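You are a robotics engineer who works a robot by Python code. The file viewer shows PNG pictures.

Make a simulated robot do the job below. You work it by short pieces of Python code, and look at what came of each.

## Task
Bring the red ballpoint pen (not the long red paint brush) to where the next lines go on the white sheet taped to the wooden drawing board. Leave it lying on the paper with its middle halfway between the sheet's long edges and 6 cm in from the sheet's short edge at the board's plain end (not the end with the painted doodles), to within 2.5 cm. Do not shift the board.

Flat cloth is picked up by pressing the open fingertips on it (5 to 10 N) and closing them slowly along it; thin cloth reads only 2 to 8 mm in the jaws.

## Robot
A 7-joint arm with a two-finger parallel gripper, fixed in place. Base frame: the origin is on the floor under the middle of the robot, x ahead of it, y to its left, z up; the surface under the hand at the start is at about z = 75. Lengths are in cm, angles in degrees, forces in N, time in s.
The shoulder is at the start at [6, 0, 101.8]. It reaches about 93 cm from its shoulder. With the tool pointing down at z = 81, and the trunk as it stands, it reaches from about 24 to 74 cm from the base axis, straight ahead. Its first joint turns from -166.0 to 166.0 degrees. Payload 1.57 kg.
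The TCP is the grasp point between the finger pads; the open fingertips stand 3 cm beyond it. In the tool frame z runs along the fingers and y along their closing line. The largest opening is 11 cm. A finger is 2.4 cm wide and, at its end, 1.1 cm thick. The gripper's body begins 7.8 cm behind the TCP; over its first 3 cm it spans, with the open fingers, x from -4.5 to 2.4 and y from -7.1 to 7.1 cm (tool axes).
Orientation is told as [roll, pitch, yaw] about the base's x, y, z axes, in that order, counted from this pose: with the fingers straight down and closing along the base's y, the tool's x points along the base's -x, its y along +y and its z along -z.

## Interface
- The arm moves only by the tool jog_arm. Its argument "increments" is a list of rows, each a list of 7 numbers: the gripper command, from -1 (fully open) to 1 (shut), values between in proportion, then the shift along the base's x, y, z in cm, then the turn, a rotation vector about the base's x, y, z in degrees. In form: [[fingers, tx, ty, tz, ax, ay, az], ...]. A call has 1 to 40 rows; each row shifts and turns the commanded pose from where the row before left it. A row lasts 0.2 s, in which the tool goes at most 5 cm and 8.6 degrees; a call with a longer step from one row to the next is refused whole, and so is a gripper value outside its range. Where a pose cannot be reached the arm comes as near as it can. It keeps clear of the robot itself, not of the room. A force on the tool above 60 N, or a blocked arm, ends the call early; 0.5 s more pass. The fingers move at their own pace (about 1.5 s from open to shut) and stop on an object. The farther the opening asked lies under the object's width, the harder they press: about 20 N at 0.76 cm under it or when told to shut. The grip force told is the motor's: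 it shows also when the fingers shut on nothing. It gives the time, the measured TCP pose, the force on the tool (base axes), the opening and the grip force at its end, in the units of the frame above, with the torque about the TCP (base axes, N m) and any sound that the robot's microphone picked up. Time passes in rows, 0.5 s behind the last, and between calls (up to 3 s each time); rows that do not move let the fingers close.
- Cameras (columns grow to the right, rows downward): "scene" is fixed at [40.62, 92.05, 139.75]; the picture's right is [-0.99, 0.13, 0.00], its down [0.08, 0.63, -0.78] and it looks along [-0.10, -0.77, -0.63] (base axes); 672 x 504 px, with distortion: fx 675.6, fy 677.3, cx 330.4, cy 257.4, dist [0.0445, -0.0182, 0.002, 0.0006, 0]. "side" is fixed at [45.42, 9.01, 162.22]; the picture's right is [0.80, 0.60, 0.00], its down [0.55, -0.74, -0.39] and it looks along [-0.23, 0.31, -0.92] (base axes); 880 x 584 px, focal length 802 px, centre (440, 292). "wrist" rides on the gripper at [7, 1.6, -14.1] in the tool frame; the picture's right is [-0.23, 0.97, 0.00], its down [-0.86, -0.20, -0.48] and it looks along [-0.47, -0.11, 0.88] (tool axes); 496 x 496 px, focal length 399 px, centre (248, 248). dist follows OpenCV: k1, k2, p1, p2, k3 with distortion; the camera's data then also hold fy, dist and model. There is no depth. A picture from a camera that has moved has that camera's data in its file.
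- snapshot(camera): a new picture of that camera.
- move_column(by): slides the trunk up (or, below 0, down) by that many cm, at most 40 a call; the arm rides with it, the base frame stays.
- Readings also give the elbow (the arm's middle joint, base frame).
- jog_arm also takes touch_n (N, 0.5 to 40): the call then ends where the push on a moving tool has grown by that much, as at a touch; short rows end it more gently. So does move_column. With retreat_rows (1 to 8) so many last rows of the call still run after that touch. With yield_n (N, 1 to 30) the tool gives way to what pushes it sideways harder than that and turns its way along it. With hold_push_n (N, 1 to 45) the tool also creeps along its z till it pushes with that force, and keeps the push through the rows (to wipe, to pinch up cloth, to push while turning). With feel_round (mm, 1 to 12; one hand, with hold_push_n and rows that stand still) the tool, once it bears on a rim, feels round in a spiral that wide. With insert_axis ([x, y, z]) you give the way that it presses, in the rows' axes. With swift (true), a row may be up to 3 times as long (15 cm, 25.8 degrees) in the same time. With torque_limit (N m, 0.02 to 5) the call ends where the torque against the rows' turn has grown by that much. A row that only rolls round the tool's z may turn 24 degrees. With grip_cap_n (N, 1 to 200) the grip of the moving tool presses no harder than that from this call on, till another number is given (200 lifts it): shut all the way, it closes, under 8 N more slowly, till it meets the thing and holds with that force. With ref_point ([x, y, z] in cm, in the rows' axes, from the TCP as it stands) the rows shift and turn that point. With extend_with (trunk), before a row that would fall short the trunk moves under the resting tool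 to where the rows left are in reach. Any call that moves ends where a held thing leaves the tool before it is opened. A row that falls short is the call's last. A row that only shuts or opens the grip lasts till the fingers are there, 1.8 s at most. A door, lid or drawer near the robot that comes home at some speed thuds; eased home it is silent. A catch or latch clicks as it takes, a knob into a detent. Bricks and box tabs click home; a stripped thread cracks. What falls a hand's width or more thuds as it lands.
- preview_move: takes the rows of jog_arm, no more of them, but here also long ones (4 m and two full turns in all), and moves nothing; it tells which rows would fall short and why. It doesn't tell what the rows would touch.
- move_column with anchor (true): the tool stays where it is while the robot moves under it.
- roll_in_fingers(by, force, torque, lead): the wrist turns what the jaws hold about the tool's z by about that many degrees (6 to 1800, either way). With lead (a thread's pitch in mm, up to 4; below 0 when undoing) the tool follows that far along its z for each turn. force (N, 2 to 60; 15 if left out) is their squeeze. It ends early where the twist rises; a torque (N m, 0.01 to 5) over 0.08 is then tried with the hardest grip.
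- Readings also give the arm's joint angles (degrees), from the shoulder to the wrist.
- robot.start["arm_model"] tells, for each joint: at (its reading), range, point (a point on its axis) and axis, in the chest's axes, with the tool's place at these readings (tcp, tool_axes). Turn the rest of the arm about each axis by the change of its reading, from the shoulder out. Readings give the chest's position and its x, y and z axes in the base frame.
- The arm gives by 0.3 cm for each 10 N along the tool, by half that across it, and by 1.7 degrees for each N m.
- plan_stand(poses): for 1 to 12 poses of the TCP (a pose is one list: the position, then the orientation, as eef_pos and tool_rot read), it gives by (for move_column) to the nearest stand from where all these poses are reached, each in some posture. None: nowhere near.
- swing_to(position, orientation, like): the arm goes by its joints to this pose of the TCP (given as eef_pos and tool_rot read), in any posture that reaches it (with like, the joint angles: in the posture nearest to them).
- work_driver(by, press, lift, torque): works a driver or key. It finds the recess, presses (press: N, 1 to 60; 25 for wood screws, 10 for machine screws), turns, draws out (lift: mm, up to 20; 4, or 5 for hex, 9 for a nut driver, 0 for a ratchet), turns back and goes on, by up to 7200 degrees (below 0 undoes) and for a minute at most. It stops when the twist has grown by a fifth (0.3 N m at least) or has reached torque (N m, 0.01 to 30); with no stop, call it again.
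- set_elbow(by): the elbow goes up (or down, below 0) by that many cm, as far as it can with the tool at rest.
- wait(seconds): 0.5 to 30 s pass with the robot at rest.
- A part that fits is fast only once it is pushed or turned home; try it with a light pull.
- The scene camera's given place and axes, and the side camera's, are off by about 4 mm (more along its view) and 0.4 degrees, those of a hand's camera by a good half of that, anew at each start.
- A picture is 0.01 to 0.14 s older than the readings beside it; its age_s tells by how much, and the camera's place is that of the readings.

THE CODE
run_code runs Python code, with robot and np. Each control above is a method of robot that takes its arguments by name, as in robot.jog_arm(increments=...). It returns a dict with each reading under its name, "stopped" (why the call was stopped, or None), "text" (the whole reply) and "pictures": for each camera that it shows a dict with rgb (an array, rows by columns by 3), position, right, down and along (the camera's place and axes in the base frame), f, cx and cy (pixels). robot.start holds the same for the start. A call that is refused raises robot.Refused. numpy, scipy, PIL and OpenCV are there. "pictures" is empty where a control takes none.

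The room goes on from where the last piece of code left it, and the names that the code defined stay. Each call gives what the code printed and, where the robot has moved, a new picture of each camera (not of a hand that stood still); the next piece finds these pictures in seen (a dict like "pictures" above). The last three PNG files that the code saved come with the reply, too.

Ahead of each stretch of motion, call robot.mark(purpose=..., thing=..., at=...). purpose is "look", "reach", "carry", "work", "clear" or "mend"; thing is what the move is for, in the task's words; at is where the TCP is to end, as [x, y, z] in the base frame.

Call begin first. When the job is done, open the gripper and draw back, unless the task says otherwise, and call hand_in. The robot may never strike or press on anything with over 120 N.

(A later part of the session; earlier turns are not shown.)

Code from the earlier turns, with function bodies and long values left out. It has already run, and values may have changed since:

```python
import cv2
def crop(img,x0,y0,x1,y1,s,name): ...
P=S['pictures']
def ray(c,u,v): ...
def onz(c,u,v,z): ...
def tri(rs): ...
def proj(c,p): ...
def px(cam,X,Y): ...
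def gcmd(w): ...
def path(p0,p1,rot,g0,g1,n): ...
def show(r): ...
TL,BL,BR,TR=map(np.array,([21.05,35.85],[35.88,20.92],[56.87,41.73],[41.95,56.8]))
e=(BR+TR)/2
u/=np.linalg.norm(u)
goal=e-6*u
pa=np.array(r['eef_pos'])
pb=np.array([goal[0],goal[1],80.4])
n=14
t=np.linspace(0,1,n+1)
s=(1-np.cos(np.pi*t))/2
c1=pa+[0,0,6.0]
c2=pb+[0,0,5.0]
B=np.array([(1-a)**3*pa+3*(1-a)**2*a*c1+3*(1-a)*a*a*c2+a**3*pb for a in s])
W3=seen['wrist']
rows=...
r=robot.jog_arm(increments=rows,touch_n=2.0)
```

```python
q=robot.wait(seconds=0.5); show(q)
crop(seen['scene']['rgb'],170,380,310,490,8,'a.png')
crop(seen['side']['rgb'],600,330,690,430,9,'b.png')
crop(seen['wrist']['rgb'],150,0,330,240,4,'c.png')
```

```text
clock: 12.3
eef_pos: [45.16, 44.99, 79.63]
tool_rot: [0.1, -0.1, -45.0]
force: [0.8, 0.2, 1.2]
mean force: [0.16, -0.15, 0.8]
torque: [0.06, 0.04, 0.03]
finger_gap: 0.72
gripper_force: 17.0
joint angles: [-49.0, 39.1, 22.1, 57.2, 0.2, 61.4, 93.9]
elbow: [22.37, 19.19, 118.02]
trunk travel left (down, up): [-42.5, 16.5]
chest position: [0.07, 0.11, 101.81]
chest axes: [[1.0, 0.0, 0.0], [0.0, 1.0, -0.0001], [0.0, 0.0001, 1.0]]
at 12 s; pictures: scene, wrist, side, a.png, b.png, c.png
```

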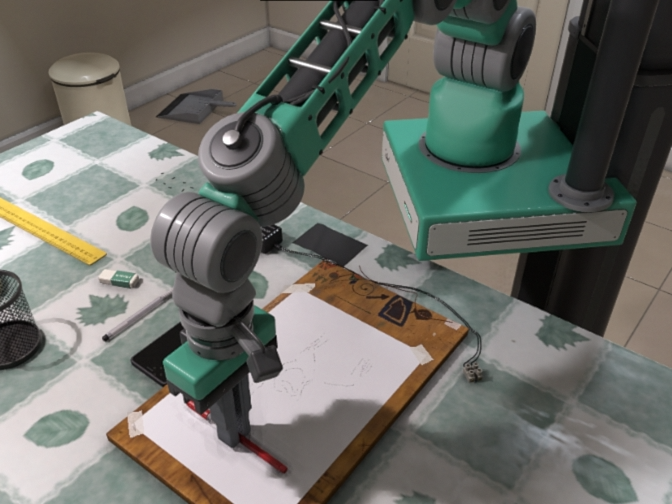

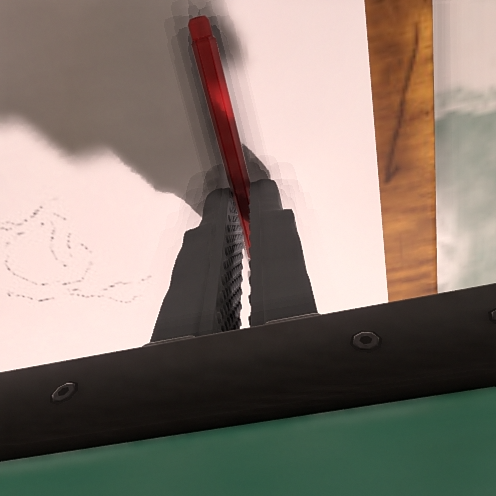

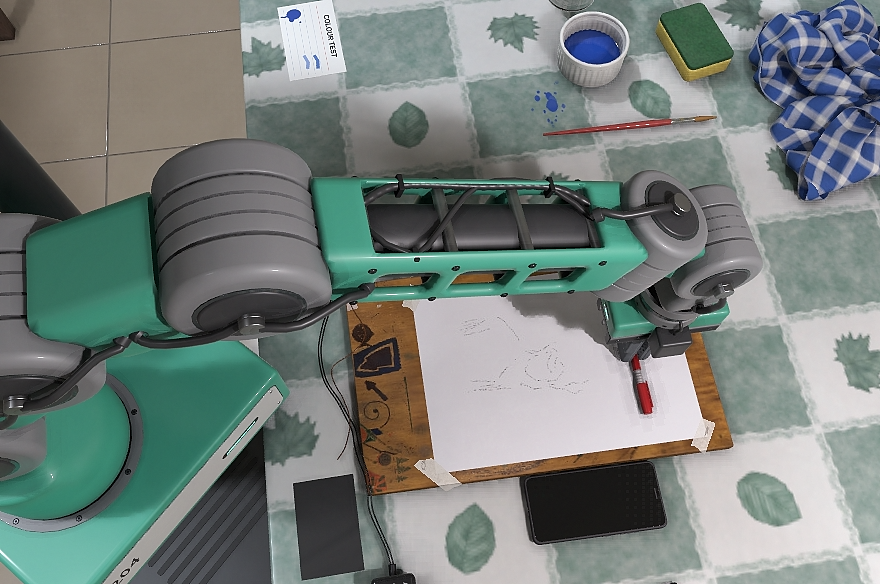

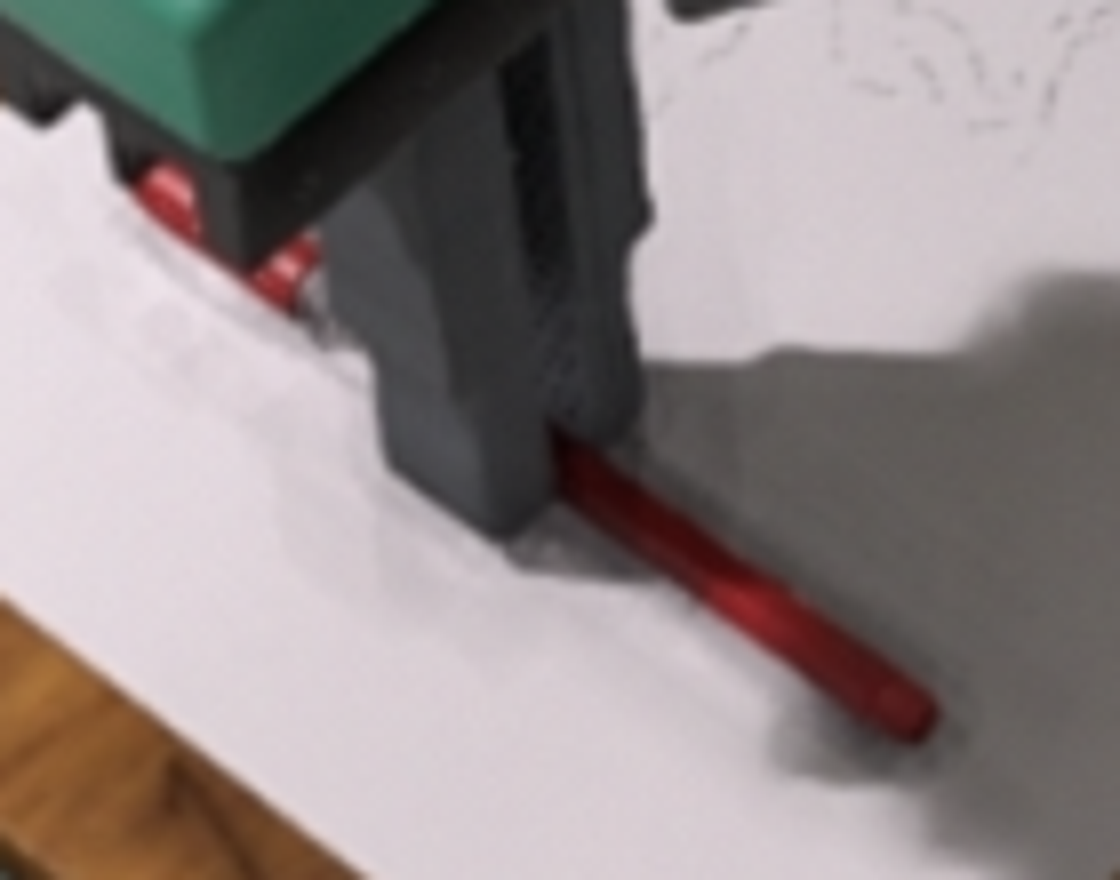

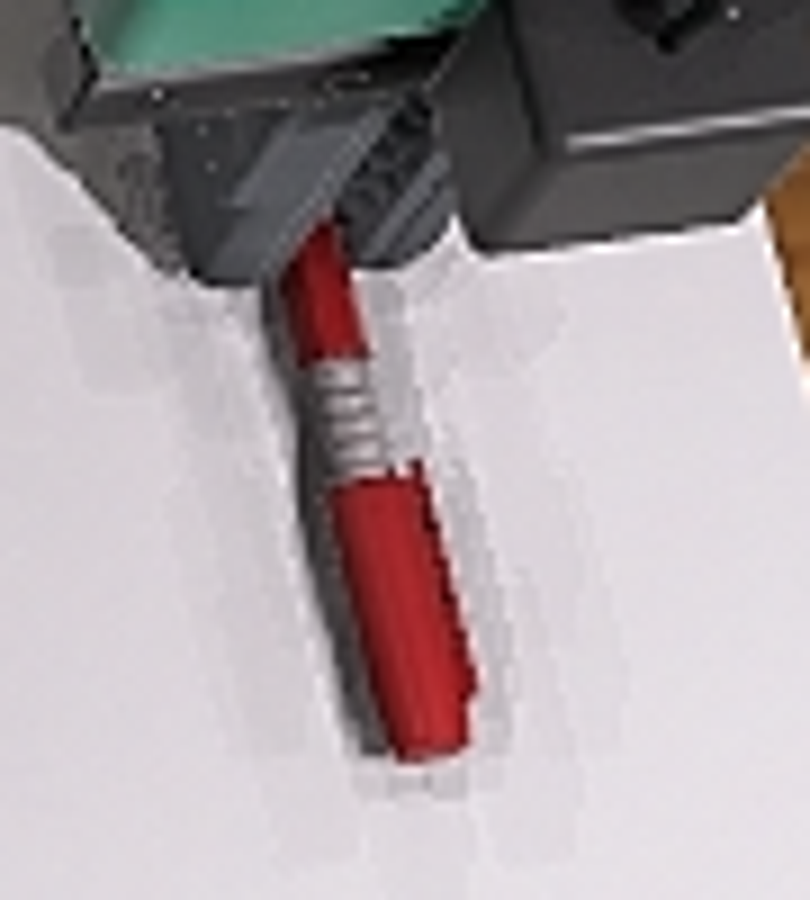

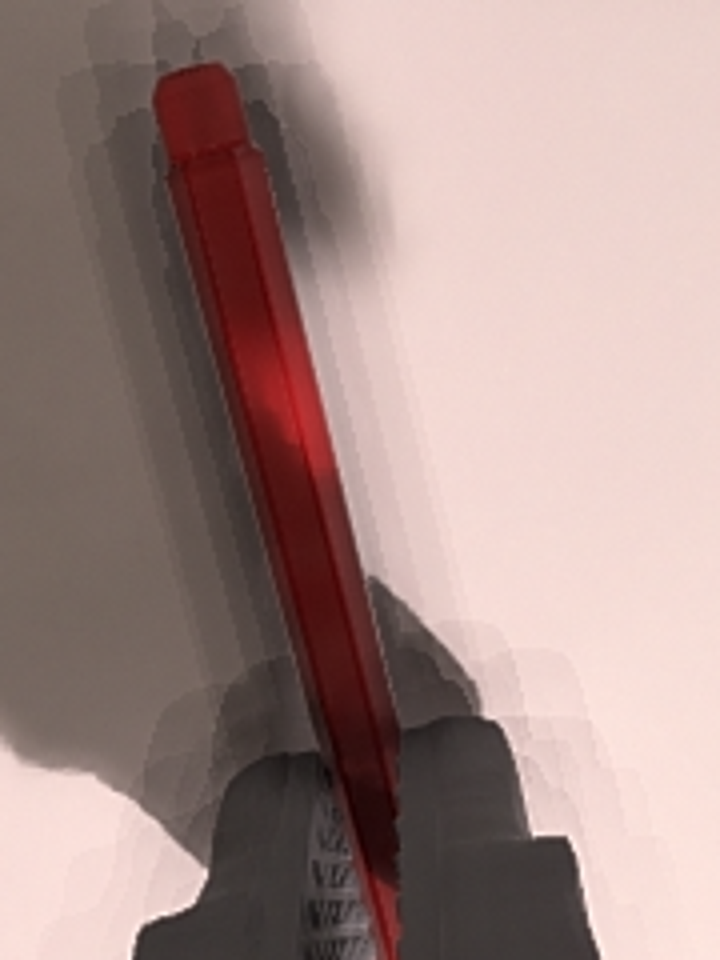

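```python
r=robot.jog_arm(increments=[[1,0,0,-0.1,0,0,0]]); show(r)
pa=np.array(r['eef_pos']); pb=np.array([38.0,44.0,96.0])
robot.mark(purpose="clear",thing="red ballpoint pen",at=[float(x) for x in pb])
n=10; t=np.linspace(0,1,n+1); s=(1-np.cos(np.pi*t))/2
c1=pa+[0,0,12.0]
B=np.array([(1-a)**2*pa+2*(1-a)*a*c1+a*a*pb for a in s])
gs=np.interp(np.arange(n),[0,2,7,n-1],[gcmd(3.5),gcmd(3.5),-1,-1])
rows=[[gcmd(3.5),0,0,0,0,0,0]]+[[float(g),*map(float,d),0,0,0] for g,d in zip(gs,np.diff(B,axis=0))]
r=robot.jog_arm(increments=rows); show(r)
```

```text
clock: 12.6
eef_pos: [45.16, 44.99, 79.63]
tool_rot: [0.1, -0.1, -45.0]
force: [0.6, -0.6, 0.0]
torque: [0.0, 0.02, 0.04]
finger_gap: 0.72
gripper_force: 17.2
joint angles: [-49.0, 39.1, 22.1, 57.2, 0.2, 61.4, 93.9]
elbow: [22.37, 19.19, 118.02]
joints allow a turn about the tool's z of: [70.0, -260.0]
trunk travel left (down, up): [-42.5, 16.5]
chest position: [0.07, 0.11, 101.81]
chest axes: [[1.0, 0.0, 0.0], [0.0, 1.0, -0.0001], [0.0, 0.0001, 1.0]]
clock: 15.9
eef_pos: [37.96, 44.06, 95.89]
tool_rot: [0.0, -0.1, -45.0]
force: [-0.6, -0.6, -0.5]
torque: [-0.01, -0.02, 0.01]
finger_gap: 11.02
gripper_force: 0.1
joint angles: [-54.1, 19.1, 19.1, 67.5, 0.6, 74.3, 98.6]
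elbow: [16.19, 14.26, 126.41]
joints allow a turn about the tool's z of: [70.0, -270.0]
trunk travel left (down, up): [-42.5, 16.5]
chest position: [0.07, 0.12, 101.81]
chest axes: [[1.0, 0.0, 0.0], [0.0, 1.0, -0.0002], [0.0, 0.0002, 1.0]]
at 16 s; pictures: scene, wrist, side
```

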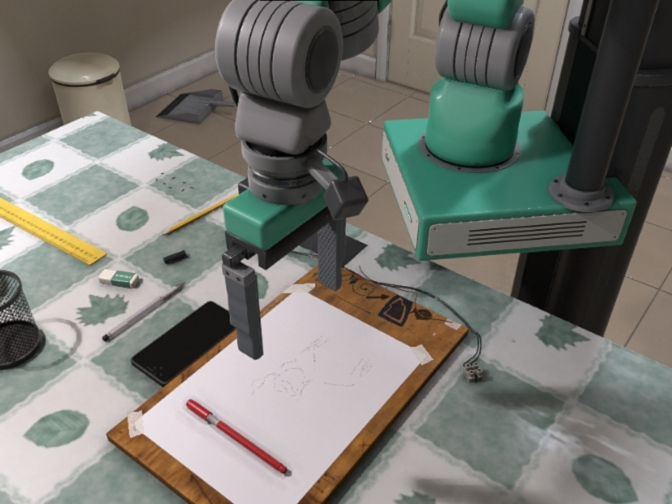

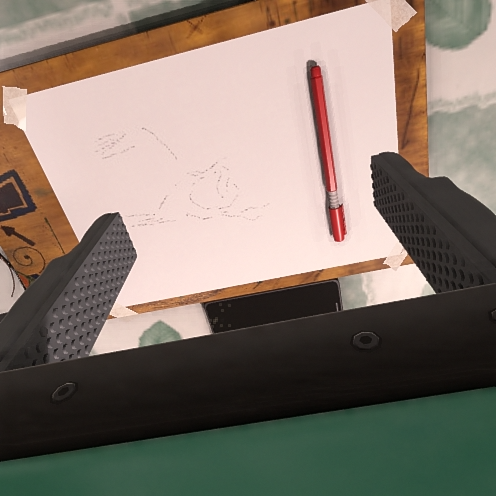

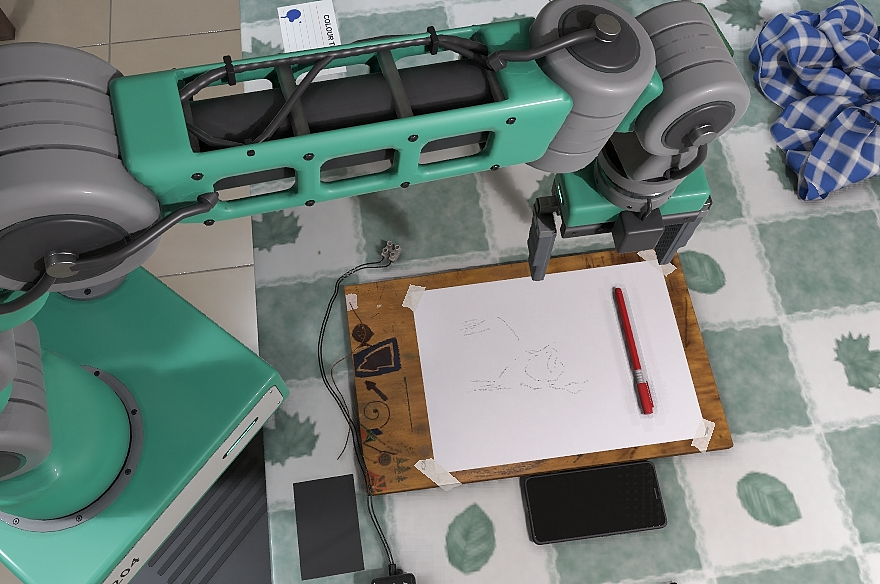

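```python
ends={'side':((617,288),(648,413)),'scene':((286,471),(188,402)),'wrist':((315,66),(340,241))}
v=np.array([-u[1],u[0]])
for c,(a,b) in ends.items():
    m=(onz(seen[c],*a,76.85)+onz(seen[c],*b,76.85))[:2]/2
    print(c,m,'in from edge',round((e-m)@u,2),'off centre line',round((m-e)@v,2))
for nm,(x0,y0,x1,y1) in {'doodle end':(345,400,460,500),'plain end':(680,400,745,460)}.items():
    A=cv2.cvtColor(P['side']['rgb'][y0:y1,x0:x1],cv2.COLOR_RGB2GRAY).astype(np.float32)
    Bm=cv2.cvtColor(seen['side']['rgb'][y0:y1,x0:x1],cv2.COLOR_RGB2GRAY).astype(np.float32)
    print(nm,cv2.phaseCorrelate(A,Bm))
```

```text
side [45.14 45.17] in from edge 5.91 off centre line 0.11
scene [45.37 44.88] in from edge 5.95 off centre line -0.25
wrist [45.2 45.4] in from edge 5.71 off centre line 0.23
doodle end ((-0.006177077469871506, 0.024885878380551674), 0.9968257478872935)
plain end ((0.0039515667794702836, 0.003320595410098548), 0.9978111792493749)
at 16 s; pictures: none, as the robot has not moved
```

Request:
hand_in()

```text
Handed in.
```

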